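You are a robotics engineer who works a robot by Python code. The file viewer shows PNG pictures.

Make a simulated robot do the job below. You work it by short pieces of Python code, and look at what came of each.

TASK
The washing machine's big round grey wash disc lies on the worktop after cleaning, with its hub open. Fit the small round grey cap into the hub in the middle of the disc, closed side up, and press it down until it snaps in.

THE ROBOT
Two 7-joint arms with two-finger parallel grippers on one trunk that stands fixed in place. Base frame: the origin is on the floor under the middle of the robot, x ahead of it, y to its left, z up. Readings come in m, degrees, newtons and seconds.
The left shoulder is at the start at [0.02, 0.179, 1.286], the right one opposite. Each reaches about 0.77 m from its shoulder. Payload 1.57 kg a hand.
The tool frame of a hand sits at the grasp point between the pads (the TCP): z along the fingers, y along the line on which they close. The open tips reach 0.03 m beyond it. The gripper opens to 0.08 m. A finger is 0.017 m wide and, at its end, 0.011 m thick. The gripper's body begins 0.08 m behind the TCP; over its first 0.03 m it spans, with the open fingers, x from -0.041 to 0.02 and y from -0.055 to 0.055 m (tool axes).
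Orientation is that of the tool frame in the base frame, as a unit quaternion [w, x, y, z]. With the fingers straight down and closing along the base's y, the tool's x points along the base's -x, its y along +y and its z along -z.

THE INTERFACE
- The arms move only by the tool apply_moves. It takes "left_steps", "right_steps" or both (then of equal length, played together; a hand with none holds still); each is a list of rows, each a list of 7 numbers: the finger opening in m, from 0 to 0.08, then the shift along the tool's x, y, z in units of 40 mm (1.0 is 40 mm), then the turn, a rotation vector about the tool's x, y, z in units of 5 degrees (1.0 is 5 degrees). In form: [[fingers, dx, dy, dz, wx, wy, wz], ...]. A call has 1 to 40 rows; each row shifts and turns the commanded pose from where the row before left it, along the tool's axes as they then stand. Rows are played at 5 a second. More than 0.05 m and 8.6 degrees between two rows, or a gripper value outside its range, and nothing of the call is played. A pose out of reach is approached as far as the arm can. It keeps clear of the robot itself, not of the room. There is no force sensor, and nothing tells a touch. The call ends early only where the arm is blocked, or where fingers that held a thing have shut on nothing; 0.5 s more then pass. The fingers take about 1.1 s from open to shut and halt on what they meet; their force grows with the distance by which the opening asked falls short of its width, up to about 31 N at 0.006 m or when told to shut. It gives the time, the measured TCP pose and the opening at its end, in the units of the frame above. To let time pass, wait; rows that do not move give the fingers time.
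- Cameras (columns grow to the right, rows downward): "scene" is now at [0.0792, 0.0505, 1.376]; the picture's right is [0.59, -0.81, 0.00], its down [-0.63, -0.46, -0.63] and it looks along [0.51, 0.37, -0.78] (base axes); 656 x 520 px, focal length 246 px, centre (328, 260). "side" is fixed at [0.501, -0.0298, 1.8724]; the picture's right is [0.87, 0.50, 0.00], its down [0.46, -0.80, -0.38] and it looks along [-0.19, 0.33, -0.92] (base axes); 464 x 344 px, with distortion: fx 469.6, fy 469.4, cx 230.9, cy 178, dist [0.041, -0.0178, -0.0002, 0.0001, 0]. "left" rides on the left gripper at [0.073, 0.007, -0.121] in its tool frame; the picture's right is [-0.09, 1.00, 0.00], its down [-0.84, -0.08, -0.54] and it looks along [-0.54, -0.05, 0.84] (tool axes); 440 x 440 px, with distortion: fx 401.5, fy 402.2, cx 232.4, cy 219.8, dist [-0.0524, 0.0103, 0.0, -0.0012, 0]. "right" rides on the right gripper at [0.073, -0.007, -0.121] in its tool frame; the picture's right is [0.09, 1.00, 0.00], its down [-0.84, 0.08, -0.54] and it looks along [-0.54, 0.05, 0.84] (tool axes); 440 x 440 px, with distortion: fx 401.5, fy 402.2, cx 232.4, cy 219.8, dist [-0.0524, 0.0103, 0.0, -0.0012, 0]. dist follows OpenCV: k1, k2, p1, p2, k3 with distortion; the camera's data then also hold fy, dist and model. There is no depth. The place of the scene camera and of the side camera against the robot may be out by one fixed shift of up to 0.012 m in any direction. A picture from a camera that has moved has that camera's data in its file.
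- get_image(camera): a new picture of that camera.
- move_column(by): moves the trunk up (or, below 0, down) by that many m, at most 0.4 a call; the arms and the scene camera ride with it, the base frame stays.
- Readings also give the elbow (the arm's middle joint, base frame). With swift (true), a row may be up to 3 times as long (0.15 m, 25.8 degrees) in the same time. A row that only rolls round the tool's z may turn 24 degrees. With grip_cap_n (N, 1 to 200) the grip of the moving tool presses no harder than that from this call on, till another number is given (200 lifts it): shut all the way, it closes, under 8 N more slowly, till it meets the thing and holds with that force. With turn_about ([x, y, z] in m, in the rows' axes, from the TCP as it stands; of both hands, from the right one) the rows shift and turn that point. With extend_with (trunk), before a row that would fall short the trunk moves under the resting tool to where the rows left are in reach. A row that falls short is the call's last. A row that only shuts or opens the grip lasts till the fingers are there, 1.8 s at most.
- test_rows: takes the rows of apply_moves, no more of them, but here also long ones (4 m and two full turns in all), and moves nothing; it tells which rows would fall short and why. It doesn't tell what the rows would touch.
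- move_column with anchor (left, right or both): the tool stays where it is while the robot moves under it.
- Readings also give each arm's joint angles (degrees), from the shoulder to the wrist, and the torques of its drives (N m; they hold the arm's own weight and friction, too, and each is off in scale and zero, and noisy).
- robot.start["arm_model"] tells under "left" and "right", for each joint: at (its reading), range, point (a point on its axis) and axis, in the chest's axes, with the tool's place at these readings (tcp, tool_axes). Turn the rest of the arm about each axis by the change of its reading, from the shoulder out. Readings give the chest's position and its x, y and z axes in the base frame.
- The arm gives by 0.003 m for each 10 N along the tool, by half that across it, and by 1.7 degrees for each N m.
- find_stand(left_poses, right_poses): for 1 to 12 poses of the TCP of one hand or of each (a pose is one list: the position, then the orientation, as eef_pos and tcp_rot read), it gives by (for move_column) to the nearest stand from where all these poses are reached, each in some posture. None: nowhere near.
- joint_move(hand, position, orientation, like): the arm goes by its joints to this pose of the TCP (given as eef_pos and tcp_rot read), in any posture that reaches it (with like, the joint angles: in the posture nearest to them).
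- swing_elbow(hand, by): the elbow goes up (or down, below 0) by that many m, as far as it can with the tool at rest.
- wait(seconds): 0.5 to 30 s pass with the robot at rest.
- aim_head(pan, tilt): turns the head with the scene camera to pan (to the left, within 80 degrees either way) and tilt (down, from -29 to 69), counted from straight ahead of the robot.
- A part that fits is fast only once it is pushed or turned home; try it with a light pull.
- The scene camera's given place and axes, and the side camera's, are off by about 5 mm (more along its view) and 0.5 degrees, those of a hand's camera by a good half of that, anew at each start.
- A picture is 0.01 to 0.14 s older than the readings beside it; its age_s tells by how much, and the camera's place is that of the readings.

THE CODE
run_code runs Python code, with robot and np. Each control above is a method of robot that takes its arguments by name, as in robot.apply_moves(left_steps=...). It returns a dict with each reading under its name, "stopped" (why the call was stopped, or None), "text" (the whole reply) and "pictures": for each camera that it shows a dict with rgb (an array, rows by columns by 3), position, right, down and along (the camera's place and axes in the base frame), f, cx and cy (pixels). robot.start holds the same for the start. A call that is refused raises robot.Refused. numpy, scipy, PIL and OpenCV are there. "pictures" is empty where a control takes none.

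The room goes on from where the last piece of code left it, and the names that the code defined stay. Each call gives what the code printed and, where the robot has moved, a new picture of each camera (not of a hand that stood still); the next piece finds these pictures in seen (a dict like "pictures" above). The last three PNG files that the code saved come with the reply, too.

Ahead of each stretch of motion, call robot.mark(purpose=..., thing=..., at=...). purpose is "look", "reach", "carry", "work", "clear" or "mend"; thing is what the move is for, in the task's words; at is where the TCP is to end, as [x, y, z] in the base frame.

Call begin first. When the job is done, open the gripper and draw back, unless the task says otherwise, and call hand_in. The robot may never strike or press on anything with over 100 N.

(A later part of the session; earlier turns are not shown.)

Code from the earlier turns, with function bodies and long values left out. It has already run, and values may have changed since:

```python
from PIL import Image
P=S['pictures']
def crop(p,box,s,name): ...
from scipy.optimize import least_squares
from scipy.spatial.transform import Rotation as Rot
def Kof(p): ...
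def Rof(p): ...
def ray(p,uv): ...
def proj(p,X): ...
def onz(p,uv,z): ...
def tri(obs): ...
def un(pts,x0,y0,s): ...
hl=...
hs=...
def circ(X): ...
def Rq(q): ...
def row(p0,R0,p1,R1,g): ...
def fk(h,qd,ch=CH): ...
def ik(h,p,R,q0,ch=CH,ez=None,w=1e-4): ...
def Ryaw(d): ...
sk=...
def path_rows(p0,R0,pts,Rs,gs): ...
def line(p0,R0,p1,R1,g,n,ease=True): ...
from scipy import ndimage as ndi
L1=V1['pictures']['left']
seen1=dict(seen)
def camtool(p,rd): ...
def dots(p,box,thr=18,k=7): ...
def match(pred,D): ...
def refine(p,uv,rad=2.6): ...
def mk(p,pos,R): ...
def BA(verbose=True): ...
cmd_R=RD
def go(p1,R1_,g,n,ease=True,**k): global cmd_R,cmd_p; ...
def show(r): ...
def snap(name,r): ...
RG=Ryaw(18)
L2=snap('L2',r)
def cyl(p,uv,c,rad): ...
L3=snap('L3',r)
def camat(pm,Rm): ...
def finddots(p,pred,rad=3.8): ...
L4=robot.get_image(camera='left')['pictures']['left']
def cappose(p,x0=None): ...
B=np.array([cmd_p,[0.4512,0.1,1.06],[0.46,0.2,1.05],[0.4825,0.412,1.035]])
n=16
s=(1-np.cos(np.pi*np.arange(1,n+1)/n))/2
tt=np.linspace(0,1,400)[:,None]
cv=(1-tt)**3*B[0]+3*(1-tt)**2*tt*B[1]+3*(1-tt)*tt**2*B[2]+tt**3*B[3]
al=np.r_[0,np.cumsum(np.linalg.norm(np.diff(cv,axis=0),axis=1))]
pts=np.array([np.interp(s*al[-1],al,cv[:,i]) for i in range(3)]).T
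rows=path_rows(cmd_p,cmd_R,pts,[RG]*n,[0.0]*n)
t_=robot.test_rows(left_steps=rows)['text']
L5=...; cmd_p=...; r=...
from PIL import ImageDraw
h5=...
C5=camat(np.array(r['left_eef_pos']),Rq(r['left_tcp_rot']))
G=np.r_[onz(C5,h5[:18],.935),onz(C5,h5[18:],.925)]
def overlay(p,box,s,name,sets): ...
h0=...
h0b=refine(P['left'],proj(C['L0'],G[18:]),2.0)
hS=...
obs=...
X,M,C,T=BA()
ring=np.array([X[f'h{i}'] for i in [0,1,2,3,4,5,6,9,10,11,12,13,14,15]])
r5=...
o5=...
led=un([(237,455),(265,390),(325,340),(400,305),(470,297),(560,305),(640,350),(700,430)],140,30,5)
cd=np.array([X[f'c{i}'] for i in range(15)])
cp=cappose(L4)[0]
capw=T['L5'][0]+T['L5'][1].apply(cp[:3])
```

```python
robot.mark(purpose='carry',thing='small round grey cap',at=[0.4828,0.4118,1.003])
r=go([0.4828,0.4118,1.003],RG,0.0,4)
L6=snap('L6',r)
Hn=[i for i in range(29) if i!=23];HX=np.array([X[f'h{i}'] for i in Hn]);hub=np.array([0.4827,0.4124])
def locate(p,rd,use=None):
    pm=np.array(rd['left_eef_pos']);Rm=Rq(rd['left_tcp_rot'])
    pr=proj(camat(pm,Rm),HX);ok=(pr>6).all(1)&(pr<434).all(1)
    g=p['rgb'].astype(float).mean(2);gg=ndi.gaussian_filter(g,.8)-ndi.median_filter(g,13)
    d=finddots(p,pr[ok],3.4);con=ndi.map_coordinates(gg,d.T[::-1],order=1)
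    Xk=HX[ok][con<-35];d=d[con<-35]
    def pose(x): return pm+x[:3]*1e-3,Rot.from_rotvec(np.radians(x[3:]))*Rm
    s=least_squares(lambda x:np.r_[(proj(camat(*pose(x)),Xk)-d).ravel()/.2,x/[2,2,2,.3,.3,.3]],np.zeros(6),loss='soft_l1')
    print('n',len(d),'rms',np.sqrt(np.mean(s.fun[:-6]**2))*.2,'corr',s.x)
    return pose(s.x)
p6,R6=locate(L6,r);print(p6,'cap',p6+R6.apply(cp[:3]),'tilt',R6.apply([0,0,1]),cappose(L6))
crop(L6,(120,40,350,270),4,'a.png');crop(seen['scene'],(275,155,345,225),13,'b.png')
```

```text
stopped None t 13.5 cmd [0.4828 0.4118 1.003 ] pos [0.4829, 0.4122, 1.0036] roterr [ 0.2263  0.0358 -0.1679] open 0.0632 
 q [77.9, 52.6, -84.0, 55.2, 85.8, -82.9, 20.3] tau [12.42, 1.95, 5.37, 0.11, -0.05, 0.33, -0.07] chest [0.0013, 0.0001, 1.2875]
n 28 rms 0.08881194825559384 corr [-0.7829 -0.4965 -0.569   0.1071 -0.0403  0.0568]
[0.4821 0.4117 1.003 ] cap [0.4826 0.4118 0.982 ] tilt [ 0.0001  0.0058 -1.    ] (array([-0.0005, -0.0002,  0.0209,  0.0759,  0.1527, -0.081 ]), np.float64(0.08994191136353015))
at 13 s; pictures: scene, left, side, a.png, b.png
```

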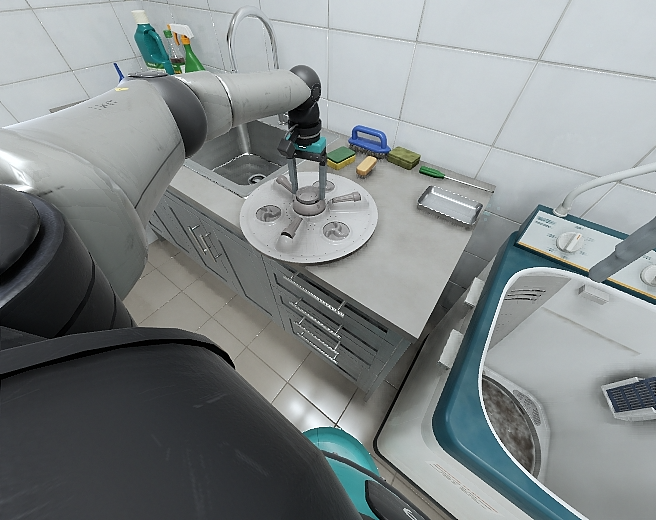

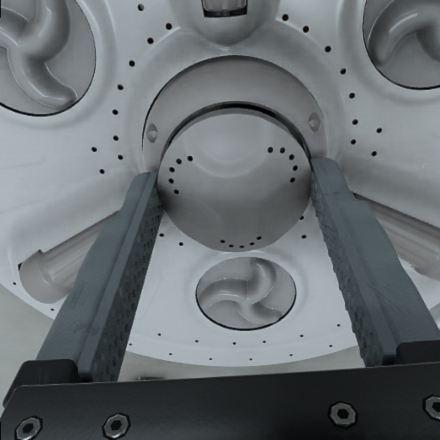

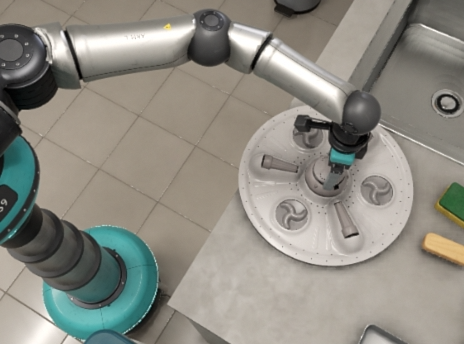

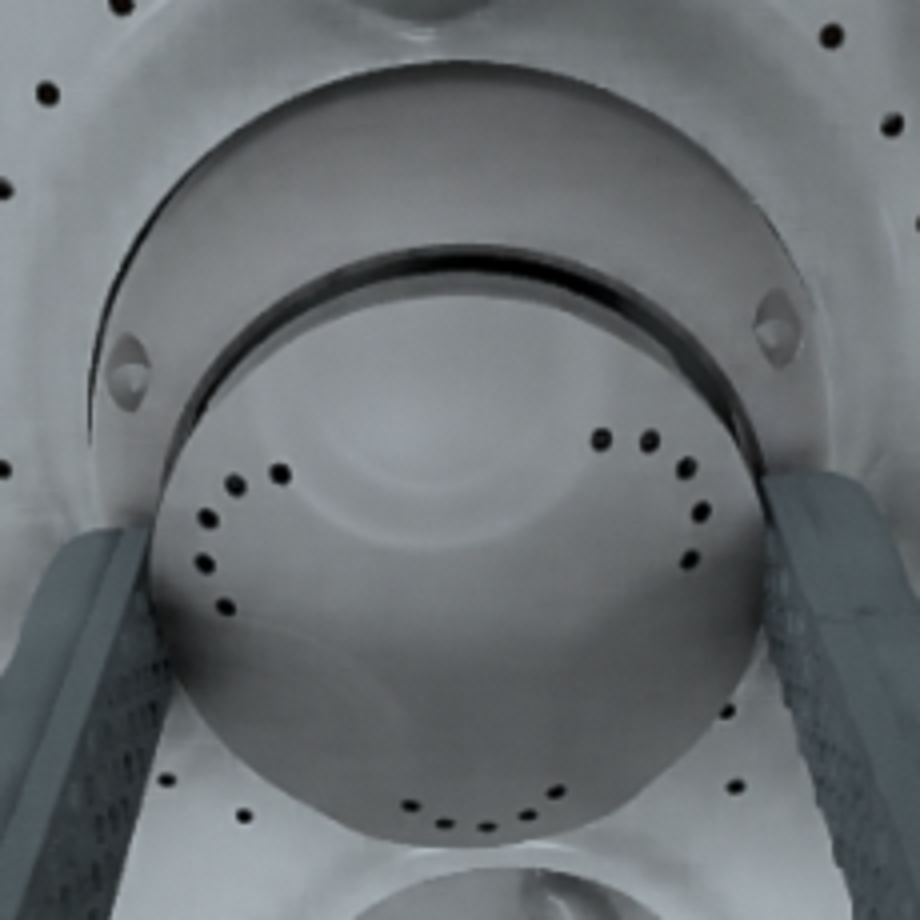

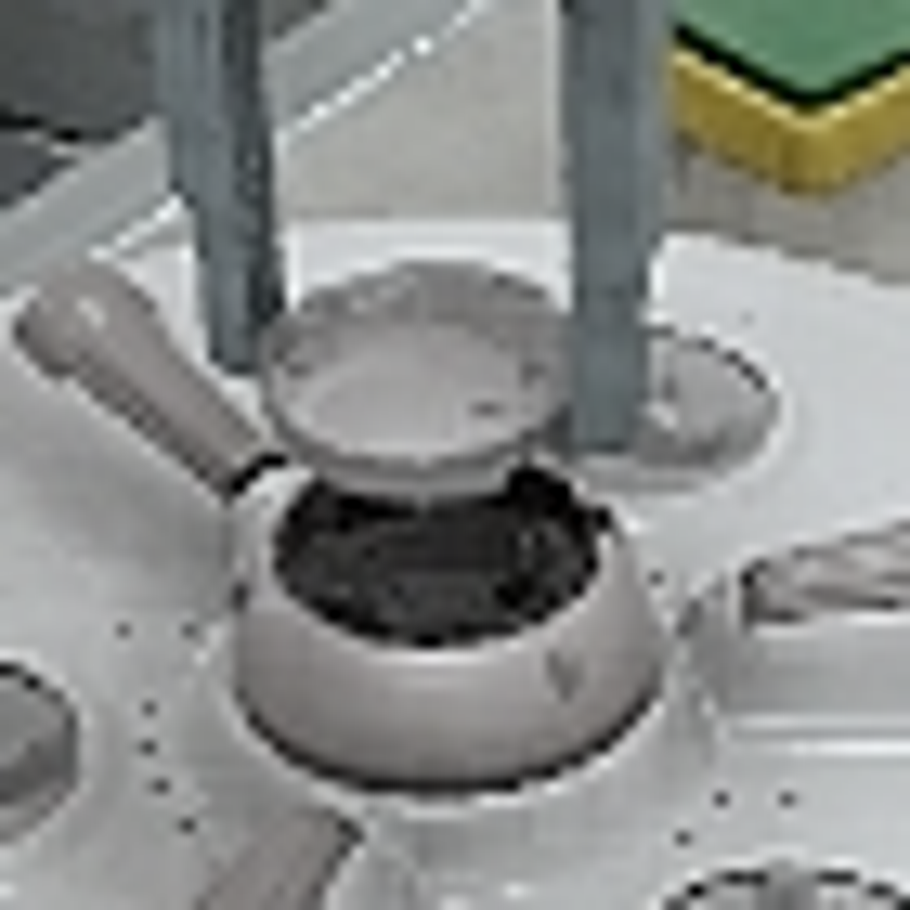

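```python
r6=un([(165,470),(190,400),(240,335),(320,275),(400,248),(470,243),(560,258),(650,305),(720,380),(758,450)],120,40,4)
for z in [.962,.964,.966]: print(z,circ(onz(camat(p6,R6),r6,z)))
robot.mark(purpose='carry',thing='small round grey cap',at=[0.4829,0.4122,0.9945])
r=go([0.4829,0.4122,0.9945],RG,0.0,4)
L7=snap('L7',r)
p7,R7=locate(L7,r);c7=cappose(L7);print(p7,'cap',p7+R7.apply(c7[0][:3]),'tilt',R7.apply([0,0,1]),c7)
SC7=robot.get_image(camera='scene')['pictures']['scene']
crop(L7,(120,40,350,270),4,'a.png');crop(SC7,(275,160,345,230),13,'b.png')
```

```text
0.962 [0.4841 0.4125 0.034  0.0002]
0.964 [0.4831 0.4123 0.0336 0.0002]
0.966 [0.4822 0.412  0.0332 0.0002]
stopped None t 14.4 cmd [0.4829 0.4122 0.9945] pos [0.4835, 0.4123, 1.0002] roterr [ 0.0358 -0.2263 -0.1679] open 0.0632 
 q [77.3, 52.4, -83.7, 54.5, 85.9, -82.3, 19.8] tau [8.72, 0.55, 3.73, -0.49, -0.03, 0.68, -0.11] chest [0.0006, -0.0009, 1.2878]
n 28 rms 0.10241971440974076 corr [-1.4328 -0.4712 -1.0342  0.1126  0.089   0.0442]
[0.4821 0.4118 0.9992] cap [0.4826 0.4119 0.9782] tilt [ 0.0024  0.0026 -1.    ] (array([-0.0005, -0.0002,  0.0209,  0.0675,  0.1552, -0.0813]), np.float64(0.09506786521748457))
at 14 s; pictures: scene, left, side, a.png, b.png
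```

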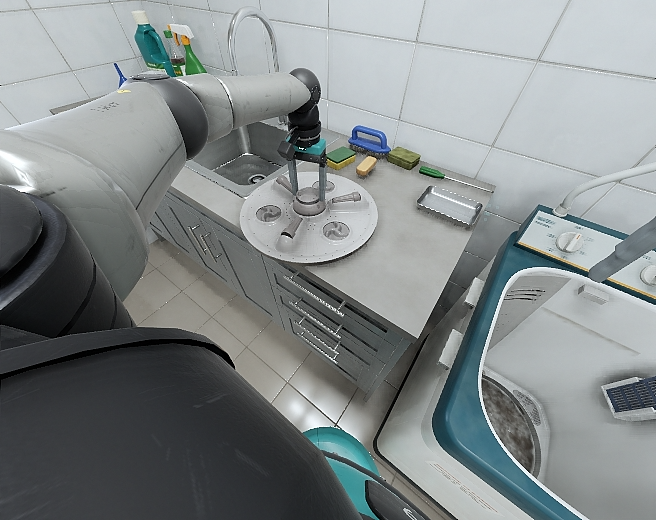

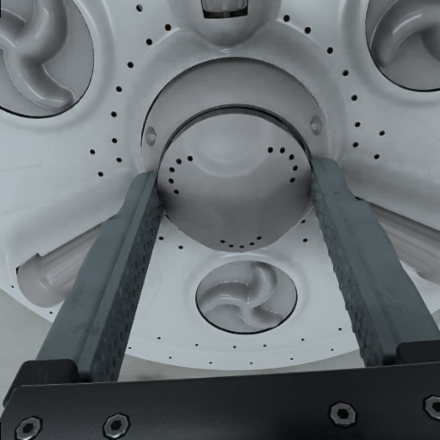

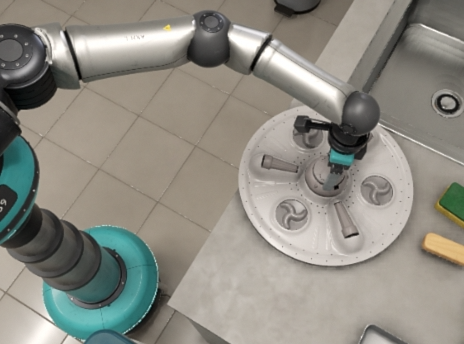

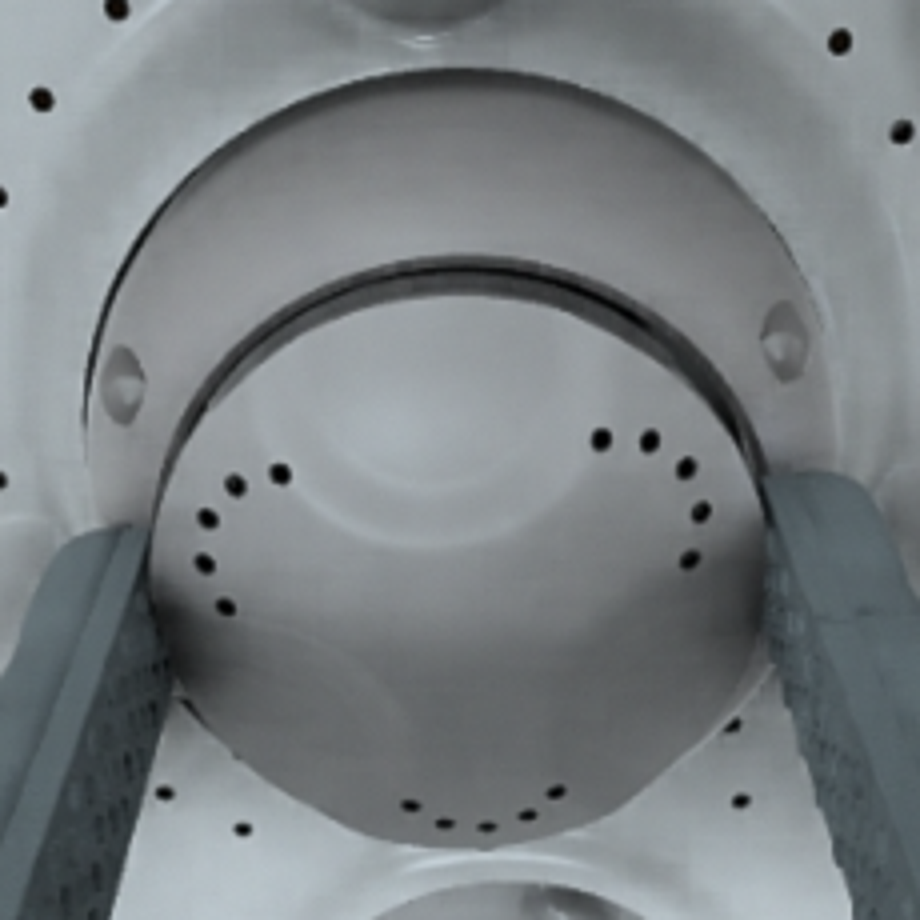

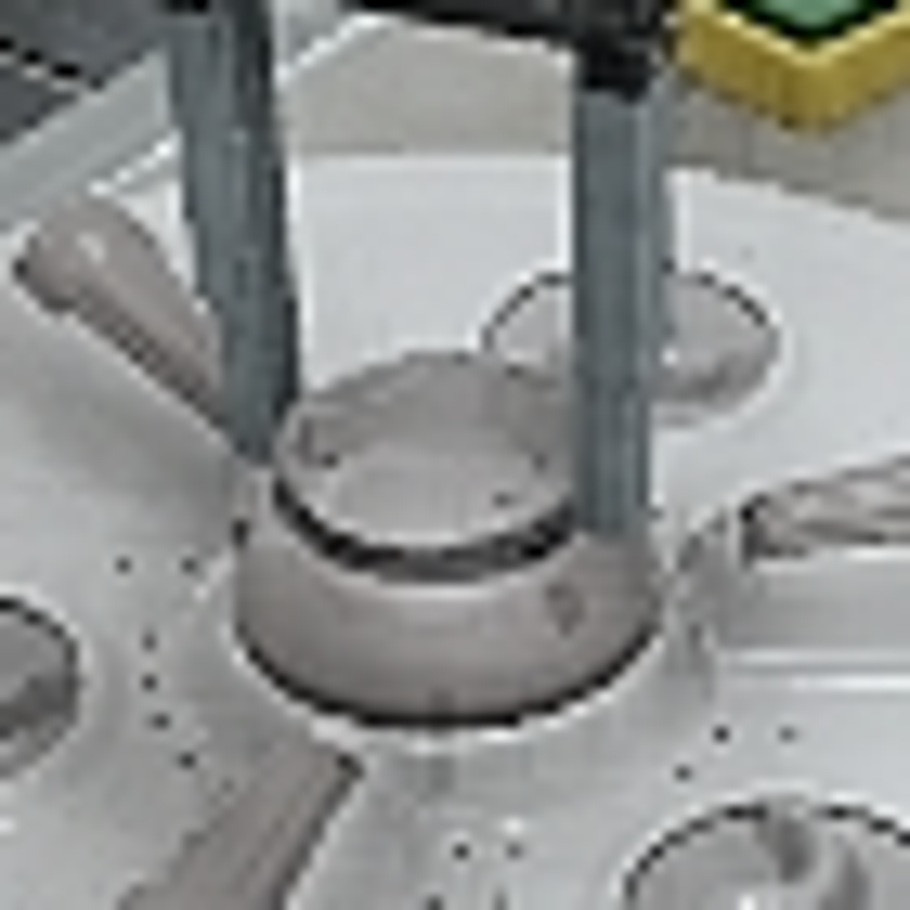

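```python
def Jac(qd):
    p0,R0,_=fk('left',qd);J=np.zeros((6,7))
    for i in range(7):
        d=np.array(qd,float);d[i]+=.01;p1,R1_,_=fk('left',d)
        J[:3,i]=(p1+R1_.apply([0,0,.033])-p0-R0.apply([0,0,.033]))/np.radians(.01);J[3:,i]=(R1_*R0.inv()).as_rotvec()/np.radians(.01)
    return J
tau0=np.array([12.40,2.0,5.36,0.13,-0.06,0.33,-0.06])
def wrench(r):
    J=Jac(r['left_joint angles']);W=1/np.array([.3,.3,.15,.15,.04,.04,.04])
    A=J.T*W[:,None];w=np.linalg.lstsq(A,-(np.array(r['left_joint torques'])-tau0)*W,rcond=None)[0]
    return w,np.sqrt(np.diag(np.linalg.inv(A.T@A)))
print(wrench(r));print(Jac(r['left_joint angles']).T)
lo_=un([(370,672),(450,681),(550,665),(640,615),(700,540),(714,500),(245,575),(275,615)],240,200,8)
for z in [.952,.955,.958]: print('ledge outer',z,circ(onz(C['L0'],lo_,z)))
def rz(Cm,uv,zs): return [(z,np.linalg.norm(onz(Cm,uv,z)[:,:2]-hub,axis=1).round(4)) for z in zs]
for x in rz(C['L0'],hl,[.963,.965,.967]):print(x)
for x in rz(C['L5'],r5,[.956,.958,.96,.962]):print(x)
def enh(p,box,s,name,gm=.6):
    im=p['rgb'][box[1]:box[3],box[0]:box[2]].astype(float)/255;im=(im**gm*255).astype(np.uint8)
    Image.fromarray(im).resize((im.shape[1]*s,im.shape[0]*s),Image.BICUBIC).save(name)
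enh(L7,(145,90,325,200),6,'a.png');enh(L6,(145,90,325,200),6,'b.png');enh(P['left'],(262,236,338,298),13,'c.png')
```

```text
(array([-9.5671, -2.7868, 10.1358,  0.7274, -1.9695,  0.0509]), array([1.9803, 0.677 , 0.5503, 0.1715, 0.4831, 0.0401]))
[[ 0.3212  0.      0.4634 -0.     -1.      0.    ]
 [-0.2271  0.5226  0.0511  0.2197  0.      0.9756]
 [ 0.2233 -0.1291  0.2285 -0.5953 -0.7923  0.1341]
 [ 0.0378 -0.302   0.0153 -0.1336 -0.0669 -0.9888]
 [-0.0082 -0.2406 -0.0001 -0.9907  0.0336  0.1315]
 [ 0.2429 -0.0082  0.0006 -0.0339 -0.9994 -0.    ]
 [-0.0001 -0.     -0.     -0.0024 -0.      1.    ]]
ledge outer 0.952 [0.4844 0.4126 0.033  0.0001]
ledge outer 0.955 [0.4819 0.4122 0.0327 0.0001]
ledge outer 0.958 [0.4795 0.4118 0.0324 0.0001]
(0.963, array([0.0329, 0.0336, 0.0351, 0.035 , 0.0348, 0.0346, 0.034 , 0.0331, 0.0331, 0.0333, 0.0327, 0.0321, 0.0317, 0.0313, 0.0311, 0.0311, 0.0309,
       0.0312]))
(0.965, array([0.0329, 0.0332, 0.0341, 0.0334, 0.033 , 0.0327, 0.0322, 0.0315, 0.032 , 0.0328, 0.0327, 0.0328, 0.0328, 0.0327, 0.0326, 0.0326, 0.0321,
       0.0319]))
(0.967, array([0.033 , 0.0328, 0.0332, 0.0318, 0.0311, 0.0307, 0.0304, 0.03  , 0.031 , 0.0324, 0.0329, 0.0335, 0.0339, 0.0341, 0.0341, 0.034 , 0.0333,
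       0.0327]))
(0.956, array([0.0324, 0.0326, 0.0322, 0.0317, 0.0315, 0.0315, 0.0315, 0.0314, 0.0312, 0.0312, 0.0315, 0.0318, 0.0321, 0.0323]))
(0.958, array([0.0322, 0.0326, 0.0323, 0.0319, 0.0318, 0.0319, 0.032 , 0.0319, 0.0317, 0.0316, 0.0318, 0.0319, 0.0321, 0.0321]))
(0.96, array([0.032 , 0.0325, 0.0324, 0.0322, 0.0322, 0.0324, 0.0325, 0.0324, 0.0322, 0.032 , 0.0321, 0.0321, 0.0321, 0.0319]))
(0.962, array([0.0318, 0.0325, 0.0325, 0.0324, 0.0326, 0.0328, 0.033 , 0.0329, 0.0327, 0.0324, 0.0324, 0.0322, 0.032 , 0.0318]))
at 14 s; pictures: a.png, b.png, c.png
```

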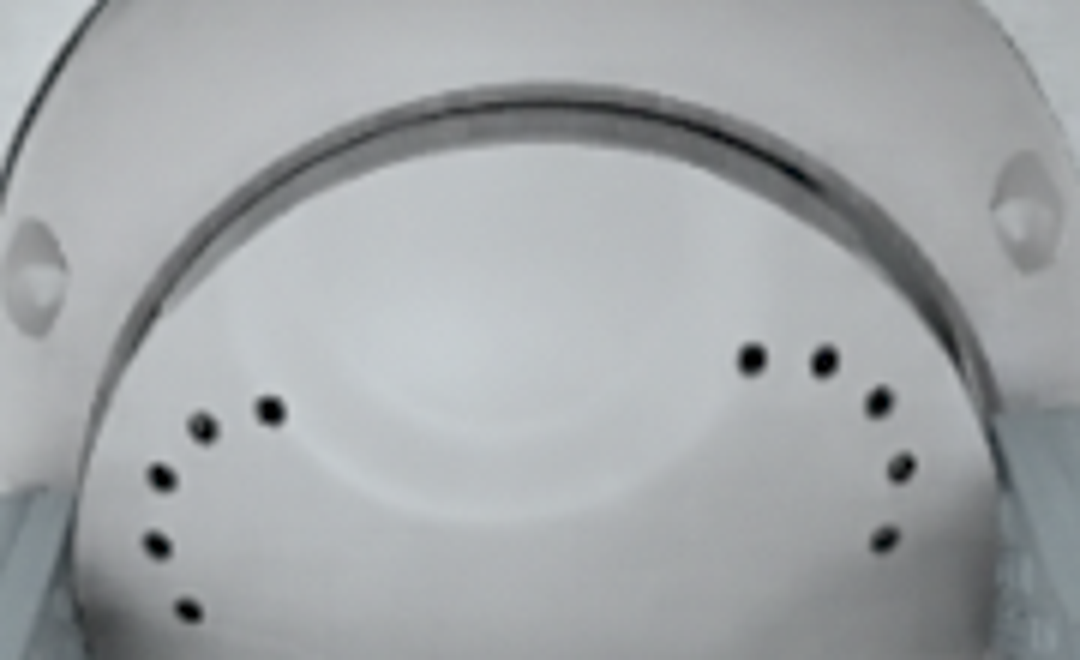

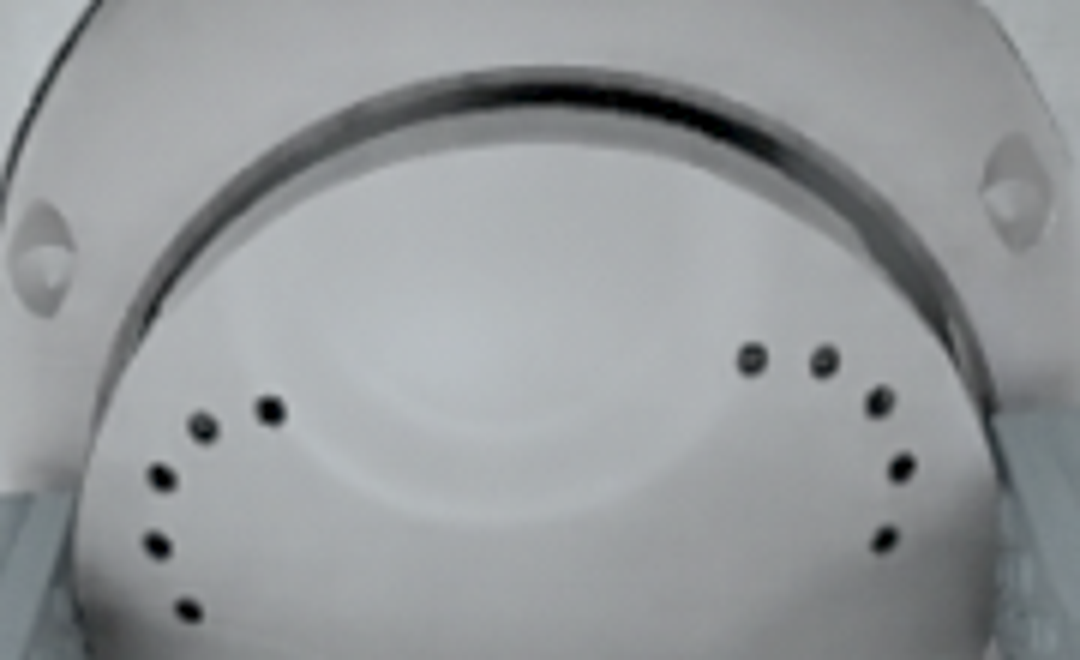

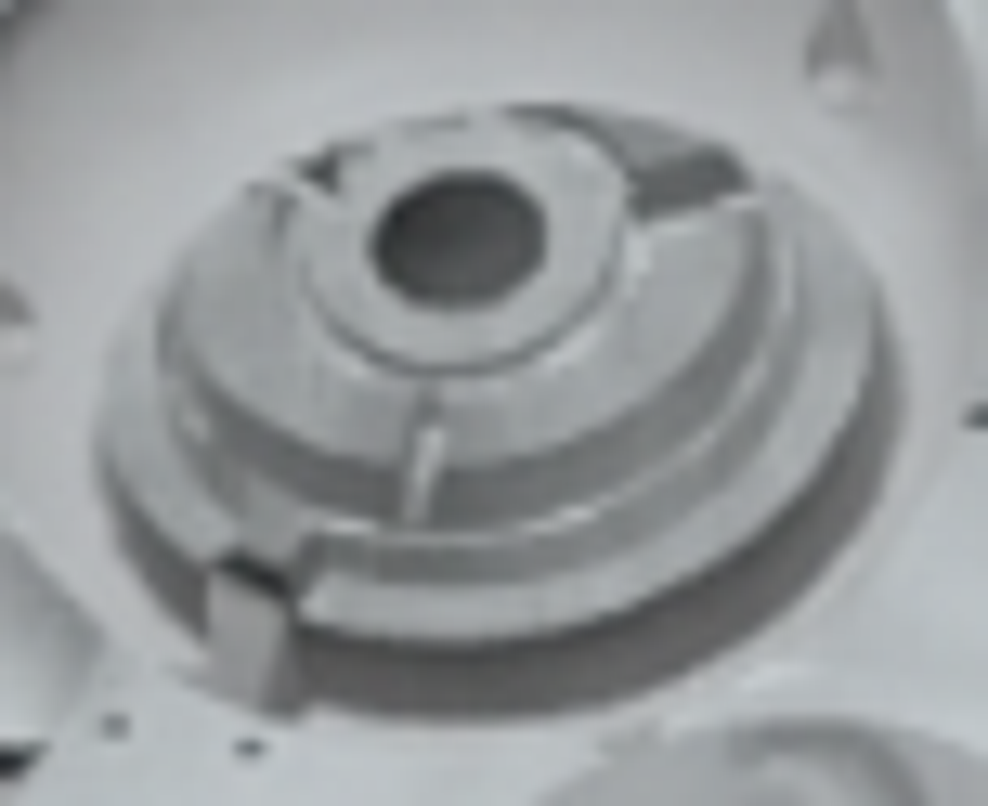

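```python
def edge_pts(p,p0,p1,n=25,w=5,sign=1):
    g=ndi.gaussian_filter(p['rgb'].astype(float).mean(2),.7);p0=np.array(p0,float);p1=np.array(p1,float)
    d=(p1-p0)/np.linalg.norm(p1-p0);nn=np.array([d[1],-d[0]]);out=[]
    for s in np.linspace(0,1,n):
        c=p0+(p1-p0)*s;t=np.arange(-w,w,.1);v=ndi.map_coordinates(g,(c+t[:,None]*nn).T[::-1],order=3)
        out.append(c+nn*t[np.argmax(sign*np.gradient(v))])
    return np.array(out)
E={'R0':edge_pts(P['right'],(176,20),(172,280)),'L1':edge_pts(L1,(74,10),(114,160)),'L2':edge_pts(L2,(71,20),(69,220)),'L3':edge_pts(L3,(48,20),(52,270)),'R1':edge_pts(seen1['right'],(415,20),(375,160),w=7)}
for z in [.900,.905,.91]:
    print(z,{k:(np.median(onz(C[k],v,z)[:,1]).round(4),np.std(onz(C[k],v,z)[:,1]).round(4)) for k,v in E.items()})
overlay(seen1['right'],(300,0,440,200),5,'a.png',[(E['R1'],'red',False)])
# skirt slot corners seen from two sides
fp=un([(420,190),(545,256)],0,200,13)
for z in [.904,.906,.908]:
    print(z,circ(onz(C['L0'],sk,z)),np.linalg.norm(onz(C['L0'],sk,z)[:,:2]-cd.mean(0)[:2],axis=1).round(4))
print(cd.mean(0))
enh(L3,(150,95,320,175),6,'b.png')
```

```text
0.9 {'R0': (np.float64(0.0192), np.float64(0.0002)), 'L1': (np.float64(0.0177), np.float64(0.0001)), 'L2': (np.float64(0.0179), np.float64(0.0001)), 'L3': (np.float64(0.0177), np.float64(0.0001)), 'R1': (np.float64(0.0241), np.float64(0.0001))}
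0.905 {'R0': (np.float64(0.0198), np.float64(0.0002)), 'L1': (np.float64(0.0195), np.float64(0.0001)), 'L2': (np.float64(0.0195), np.float64(0.0001)), 'L3': (np.float64(0.0196), np.float64(0.0001)), 'R1': (np.float64(0.022), np.float64(0.0001))}
0.91 {'R0': (np.float64(0.0203), np.float64(0.0001)), 'L1': (np.float64(0.0213), np.float64(0.0001)), 'L2': (np.float64(0.0212), np.float64(0.0001)), 'L3': (np.float64(0.0215), np.float64(0.0001)), 'R1': (np.float64(0.0198), np.float64(0.0001))}
0.904 [0.4532 0.0977 0.032  0.0002] [0.0306 0.0304 0.0299 0.0294 0.0287 0.0282 0.0289 0.0291 0.0294 0.0298 0.0304]
0.906 [0.452  0.099  0.0318 0.0002] [0.0311 0.0312 0.031  0.0308 0.0303 0.0299 0.0306 0.0306 0.0308 0.0309 0.031 ]
0.908 [0.4507 0.1004 0.0316 0.0002] [0.0317 0.0321 0.0322 0.0323 0.0319 0.0316 0.0322 0.0322 0.0321 0.032  0.0317]
[0.451  0.1001 0.9206]
at 14 s; pictures: a.png, b.png
```

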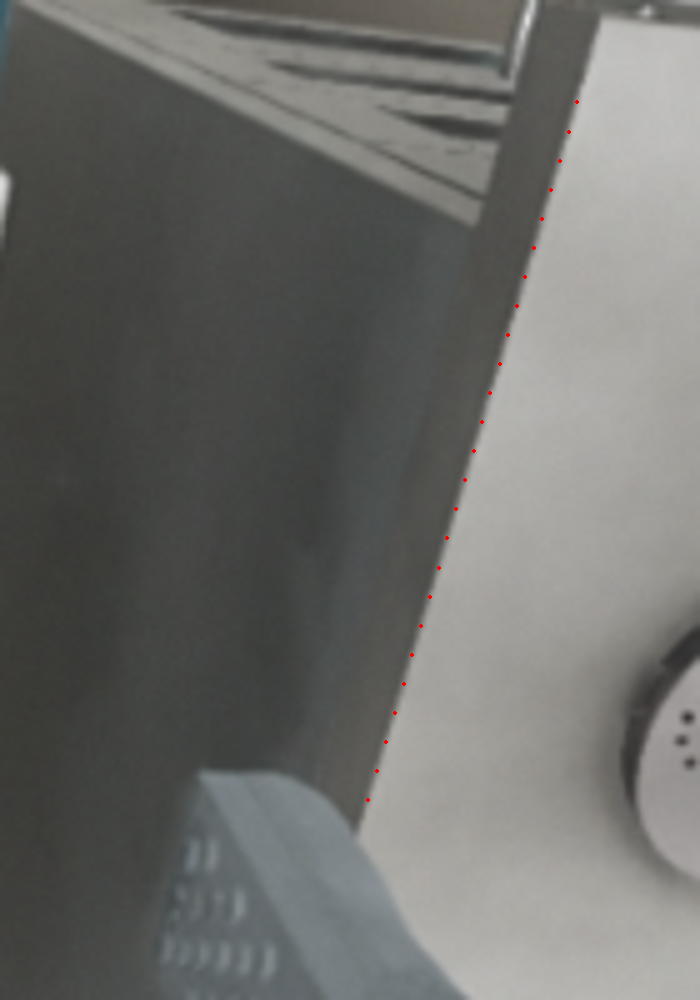

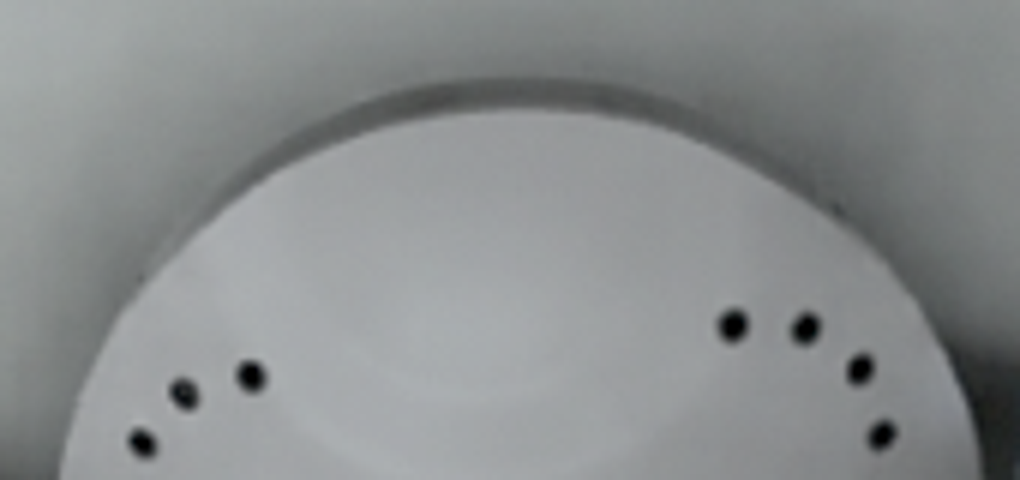

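```python
def status(name,r):
    L=snap(name,r);p_,R_=locate(L,r);c_=cappose(L);print('tcp',p_,'cap',p_+R_.apply(c_[0][:3]),'tilt',R_.apply([0,0,1]),c_);print('wrench',wrench(r)[0]);return L
robot.mark(purpose='work',thing='small round grey cap',at=[0.4829,0.4126,0.9945])
r=go([0.4829,0.4126,0.9895],RG,0.0,4,grip_cap_n=25)
L8=status('L8',r)
SC=robot.get_image(camera='scene')['pictures']['scene']
crop(L8,(120,40,350,270),4,'a.png');crop(SC,(275,160,345,230),13,'b.png')
```

```text
stopped None t 15.6 cmd [0.4829 0.4126 0.9895] pos [0.4835, 0.4124, 1.0002] roterr [ 0.0358 -0.2263 -0.1679] open 0.0632 
 q [77.2, 52.1, -83.5, 53.9, 85.8, -82.3, 19.4] tau [6.13, -0.17, 2.18, -0.67, 0.02, 1.38, -0.14] chest [-0.0022, -0.0027, 1.286]
n 28 rms 0.10174995270580312 corr [-1.4736 -0.5824 -1.0789  0.1112 -0.0037  0.0499]
tcp [0.482  0.4118 0.9991] cap [0.4826 0.4119 0.9782] tilt [ 0.004   0.0026 -1.    ] (array([-0.0005, -0.0002,  0.0209,  0.0944,  0.1411, -0.0788]), np.float64(0.0993988788687362))
wrench [-12.2669  -3.5385  18.8118   0.9706  -1.9265   0.0822]
at 16 s; pictures: scene, side, a.png, b.png
```

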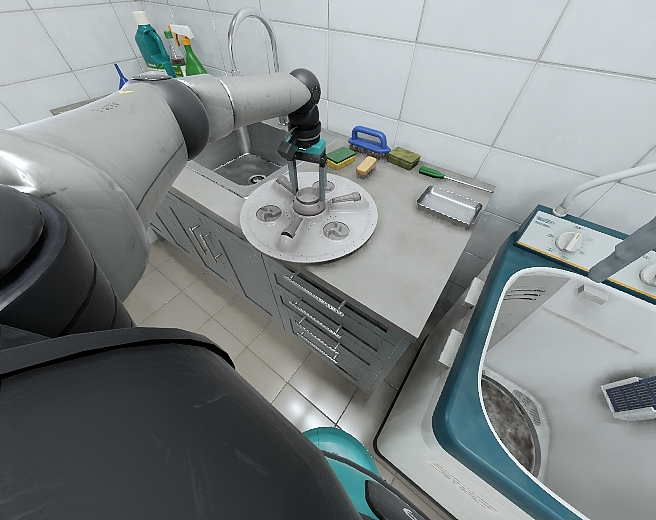

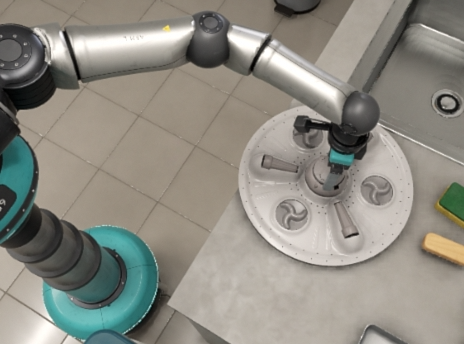

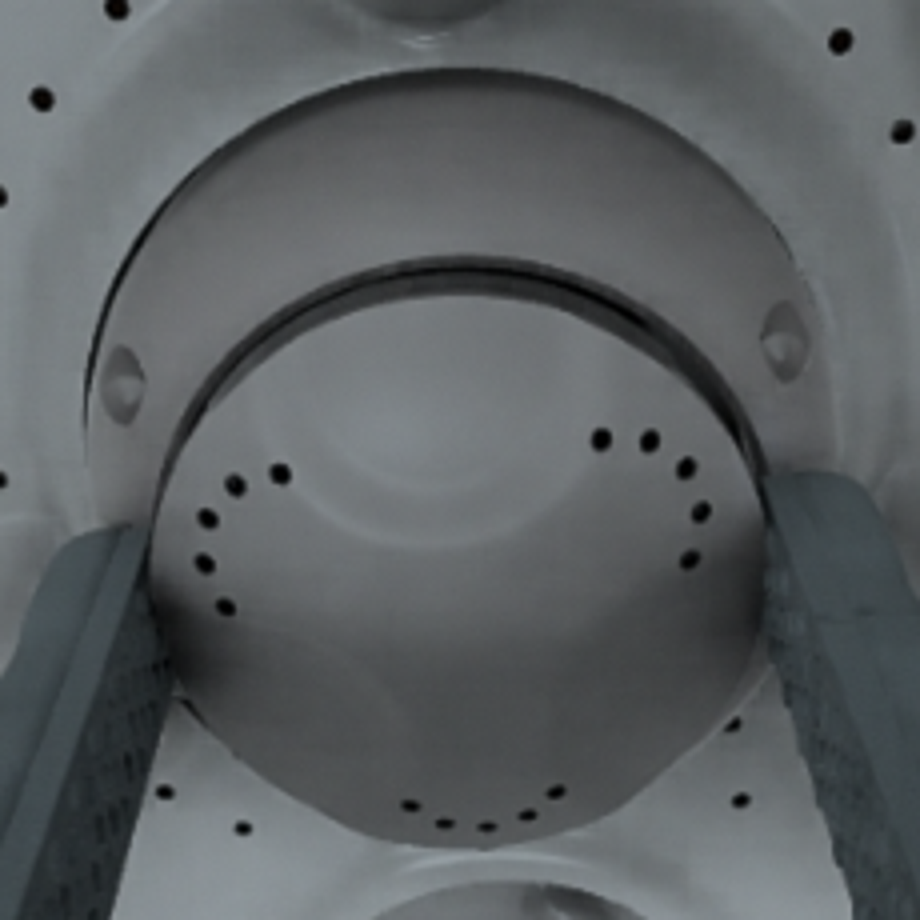

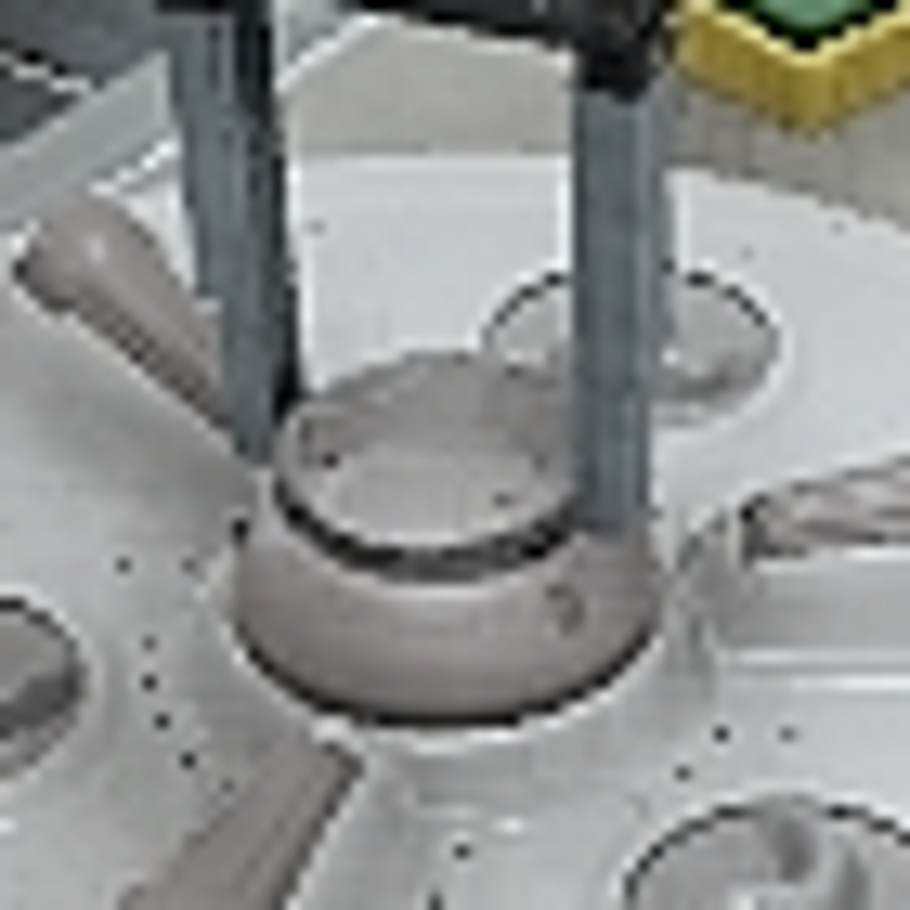

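```python
robot.mark(purpose='clear',thing='small round grey cap',at=[0.4829,0.4124,1.02])
pts=[[0.4829,0.4124,0.994],[0.4829,0.4122,0.9985],[0.4829,0.4122,0.9985],[0.4829,0.4122,1.004],[0.4830,0.4123,1.014],[0.4831,0.4124,1.02]]
rows=path_rows(cmd_p,cmd_R,pts,[RG]*6,[0,0,.071,.071,.071,.071])
r=robot.apply_moves(left_steps=rows);cmd_p=np.array(pts[-1]);show(r)
def status(name,r,zc=0.9782):
    L=snap(name,r);p_,R_=locate(L,r)
    best=None
    for z in ([zc] if np.isscalar(zc) else zc):
        x0=np.r_[R_.inv().apply(np.r_[hub,z]-p_),0,0,0];c_=cappose(L,x0);c_=cappose(L,c_[0])
        if best is None or c_[1]<best[1]: best=c_
    c_=best
    nrm=(R_*Rot.from_rotvec(np.radians(c_[0][3:]))*T['L3'][1].inv()).apply([0,0,1])
    print('tcp',p_,'cap',p_+R_.apply(c_[0][:3]),'cap normal',nrm,'tool',R_.apply([0,0,1]),c_);print('wrench',wrench(r)[0]);return L
L9=status('L9',r,[.978,.973,.968])
SC=robot.get_image(camera='scene')['pictures']['scene']
crop(L9,(120,40,350,270),4,'a.png');crop(SC,(275,160,345,230),13,'b.png')
```

```text
stopped None t 17.5 cmd [0.4831 0.4124 1.02  ] pos [0.4828, 0.4118, 1.0218] roterr [ 0.0538 -0.3395 -0.1679] open 0.0709 
 q [79.3, 53.7, -82.6, 56.8, 85.3, -85.2, 20.7] tau [12.7, 1.96, 5.15, -0.17, 0.03, 0.18, -0.08] chest [0.0006, -0.0007, 1.2866]
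n 28 rms 0.07212496308553107 corr [-1.3575  0.6334 -0.7293  0.1137  0.0702  0.0392]
tcp [0.4814 0.4124 1.0211] cap [0.4827 0.4122 0.9704] cap normal [-0.0011  0.0556  0.9985] tool [ 0.0047  0.0029 -1.    ] (array([-0.0008, -0.0007,  0.0507,  2.8771,  1.1579, -0.248 ]), np.float64(0.05585756934350548))
wrench [-2.8219 -1.3327  0.1215  0.4006 -0.8437  0.021 ]
at 18 s; pictures: scene, left, side, a.png, b.png
```

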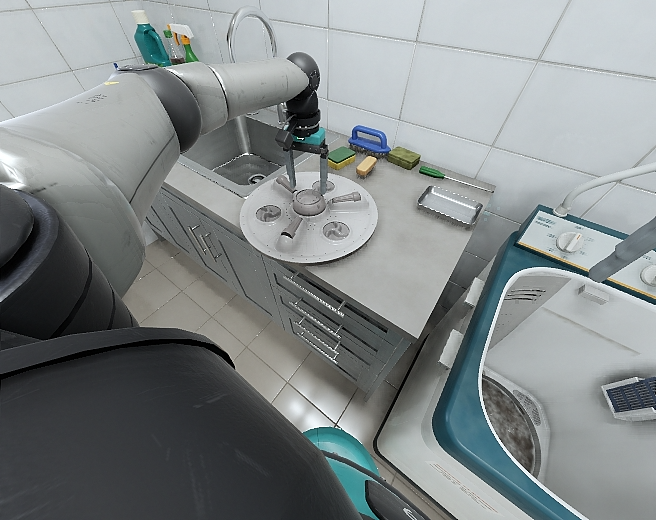

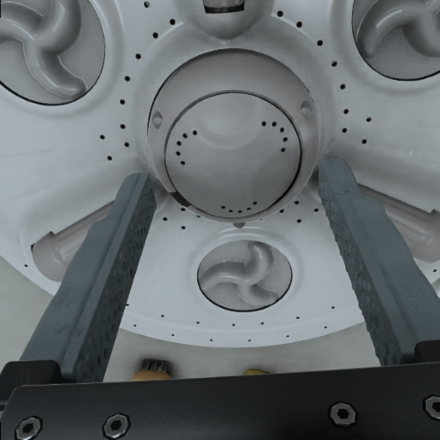

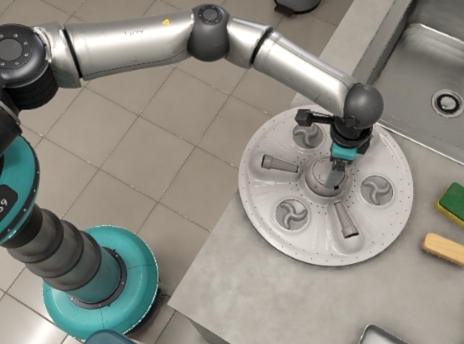

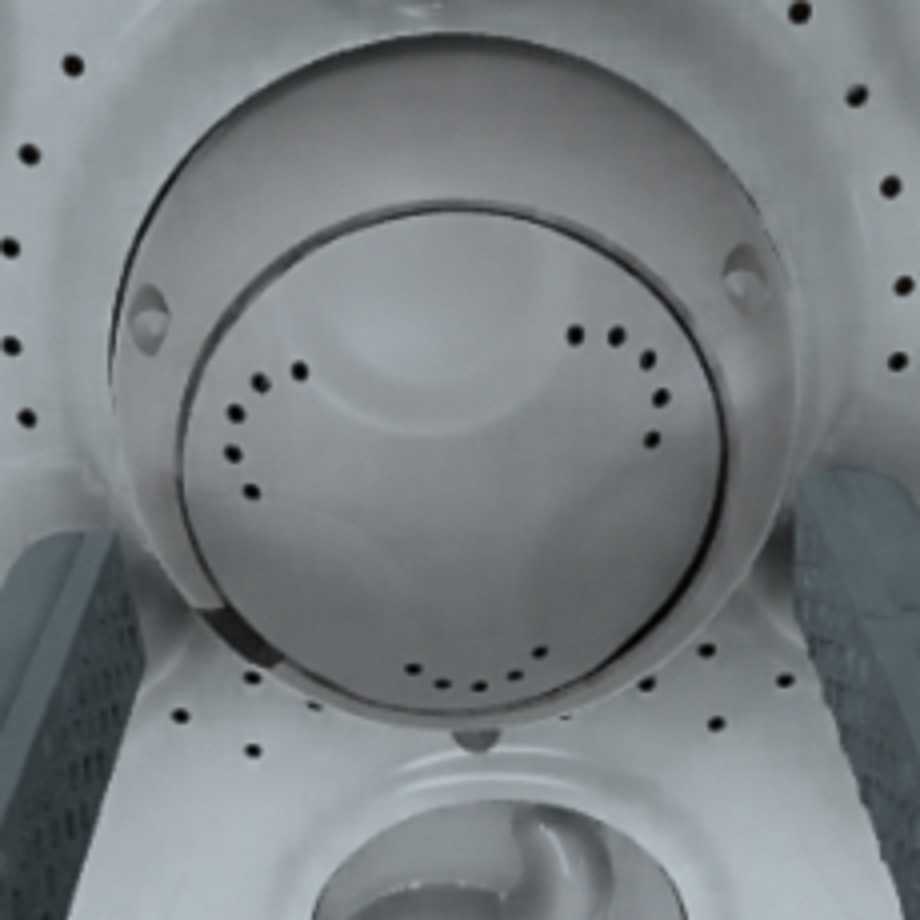

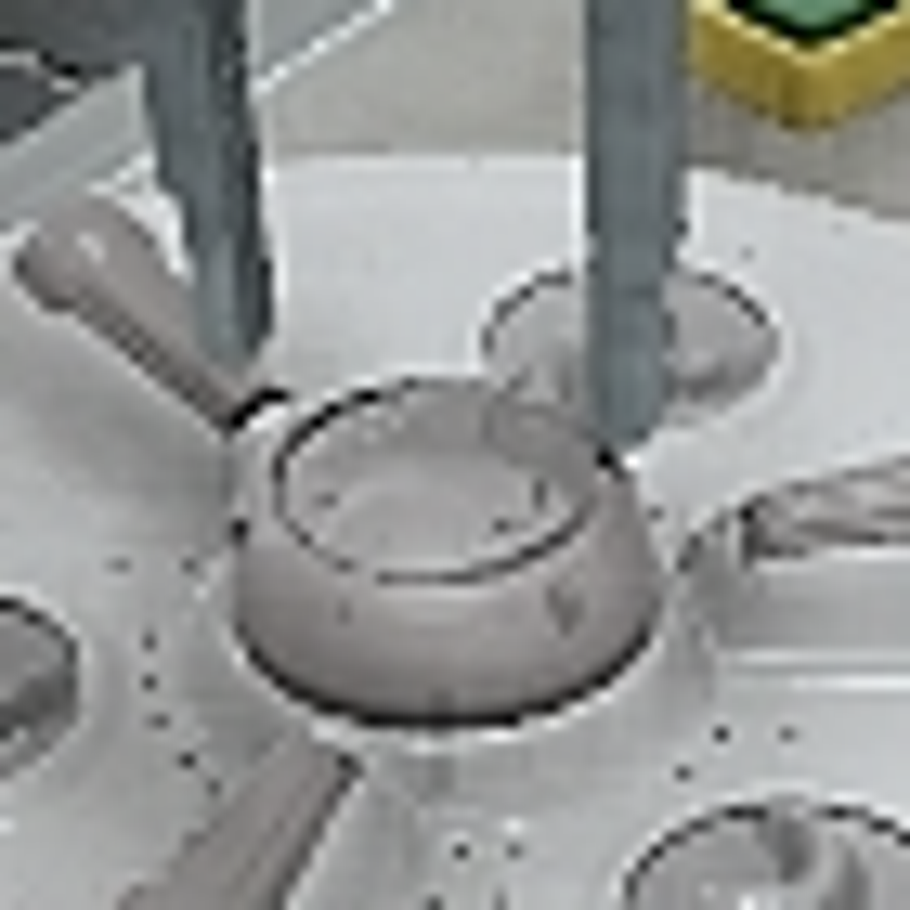

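```python
robot.mark(purpose='work',thing='small round grey cap',at=[0.4835,0.4112,0.994])
zs=[1.0195,1.019,1.018,1.0165,1.015,1.013,1.010,1.006,1.002,0.998,0.994]
pts=[[0.4831+0.0004*min(1,(i+1)/5),0.4124-0.0012*min(1,(i+1)/5),z] for i,z in enumerate(zs)]
rows=path_rows(cmd_p,cmd_R,pts,[RG]*len(pts),[0.0]*len(pts))
r=robot.apply_moves(left_steps=rows);cmd_p=np.array(pts[-1]);show(r)
L10=status('L10',r,[.970,.967,.964])
SC=robot.get_image(camera='scene')['pictures']['scene']
crop(L10,(120,40,350,270),4,'a.png');crop(SC,(275,160,345,230),13,'b.png')
```

```text
stopped None t 21.9 cmd [0.4835 0.4112 0.994 ] pos [0.4815, 0.4106, 1.0084] roterr [-0.0773 -0.2442 -0.0547] open 0.0 
 q [77.5, 52.3, -82.1, 54.2, 85.2, -83.7, 19.6] tau [1.86, -1.49, 0.16, -0.65, 0.14, 1.43, -0.11] chest [-0.0027, -0.0011, 1.2859]
n 21 rms 0.08225089203962745 corr [ 1.0351  0.5659 -0.1397  0.0134 -0.0433  0.0319]
tcp [0.4825 0.4112 1.0083] cap [0.4827 0.412  0.9703] cap normal [0.001  0.0898 0.996 ] tool [ 0.005  -0.0011 -1.    ] (array([-0.0002,  0.0009,  0.0379,  4.4993,  1.7912,  0.7207]), np.float64(0.26911346716320744))
wrench [-14.1379  -2.6009  28.0634   0.8834  -2.3221   0.0605]
at 22 s; pictures: scene, left, side, a.png, b.png
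```

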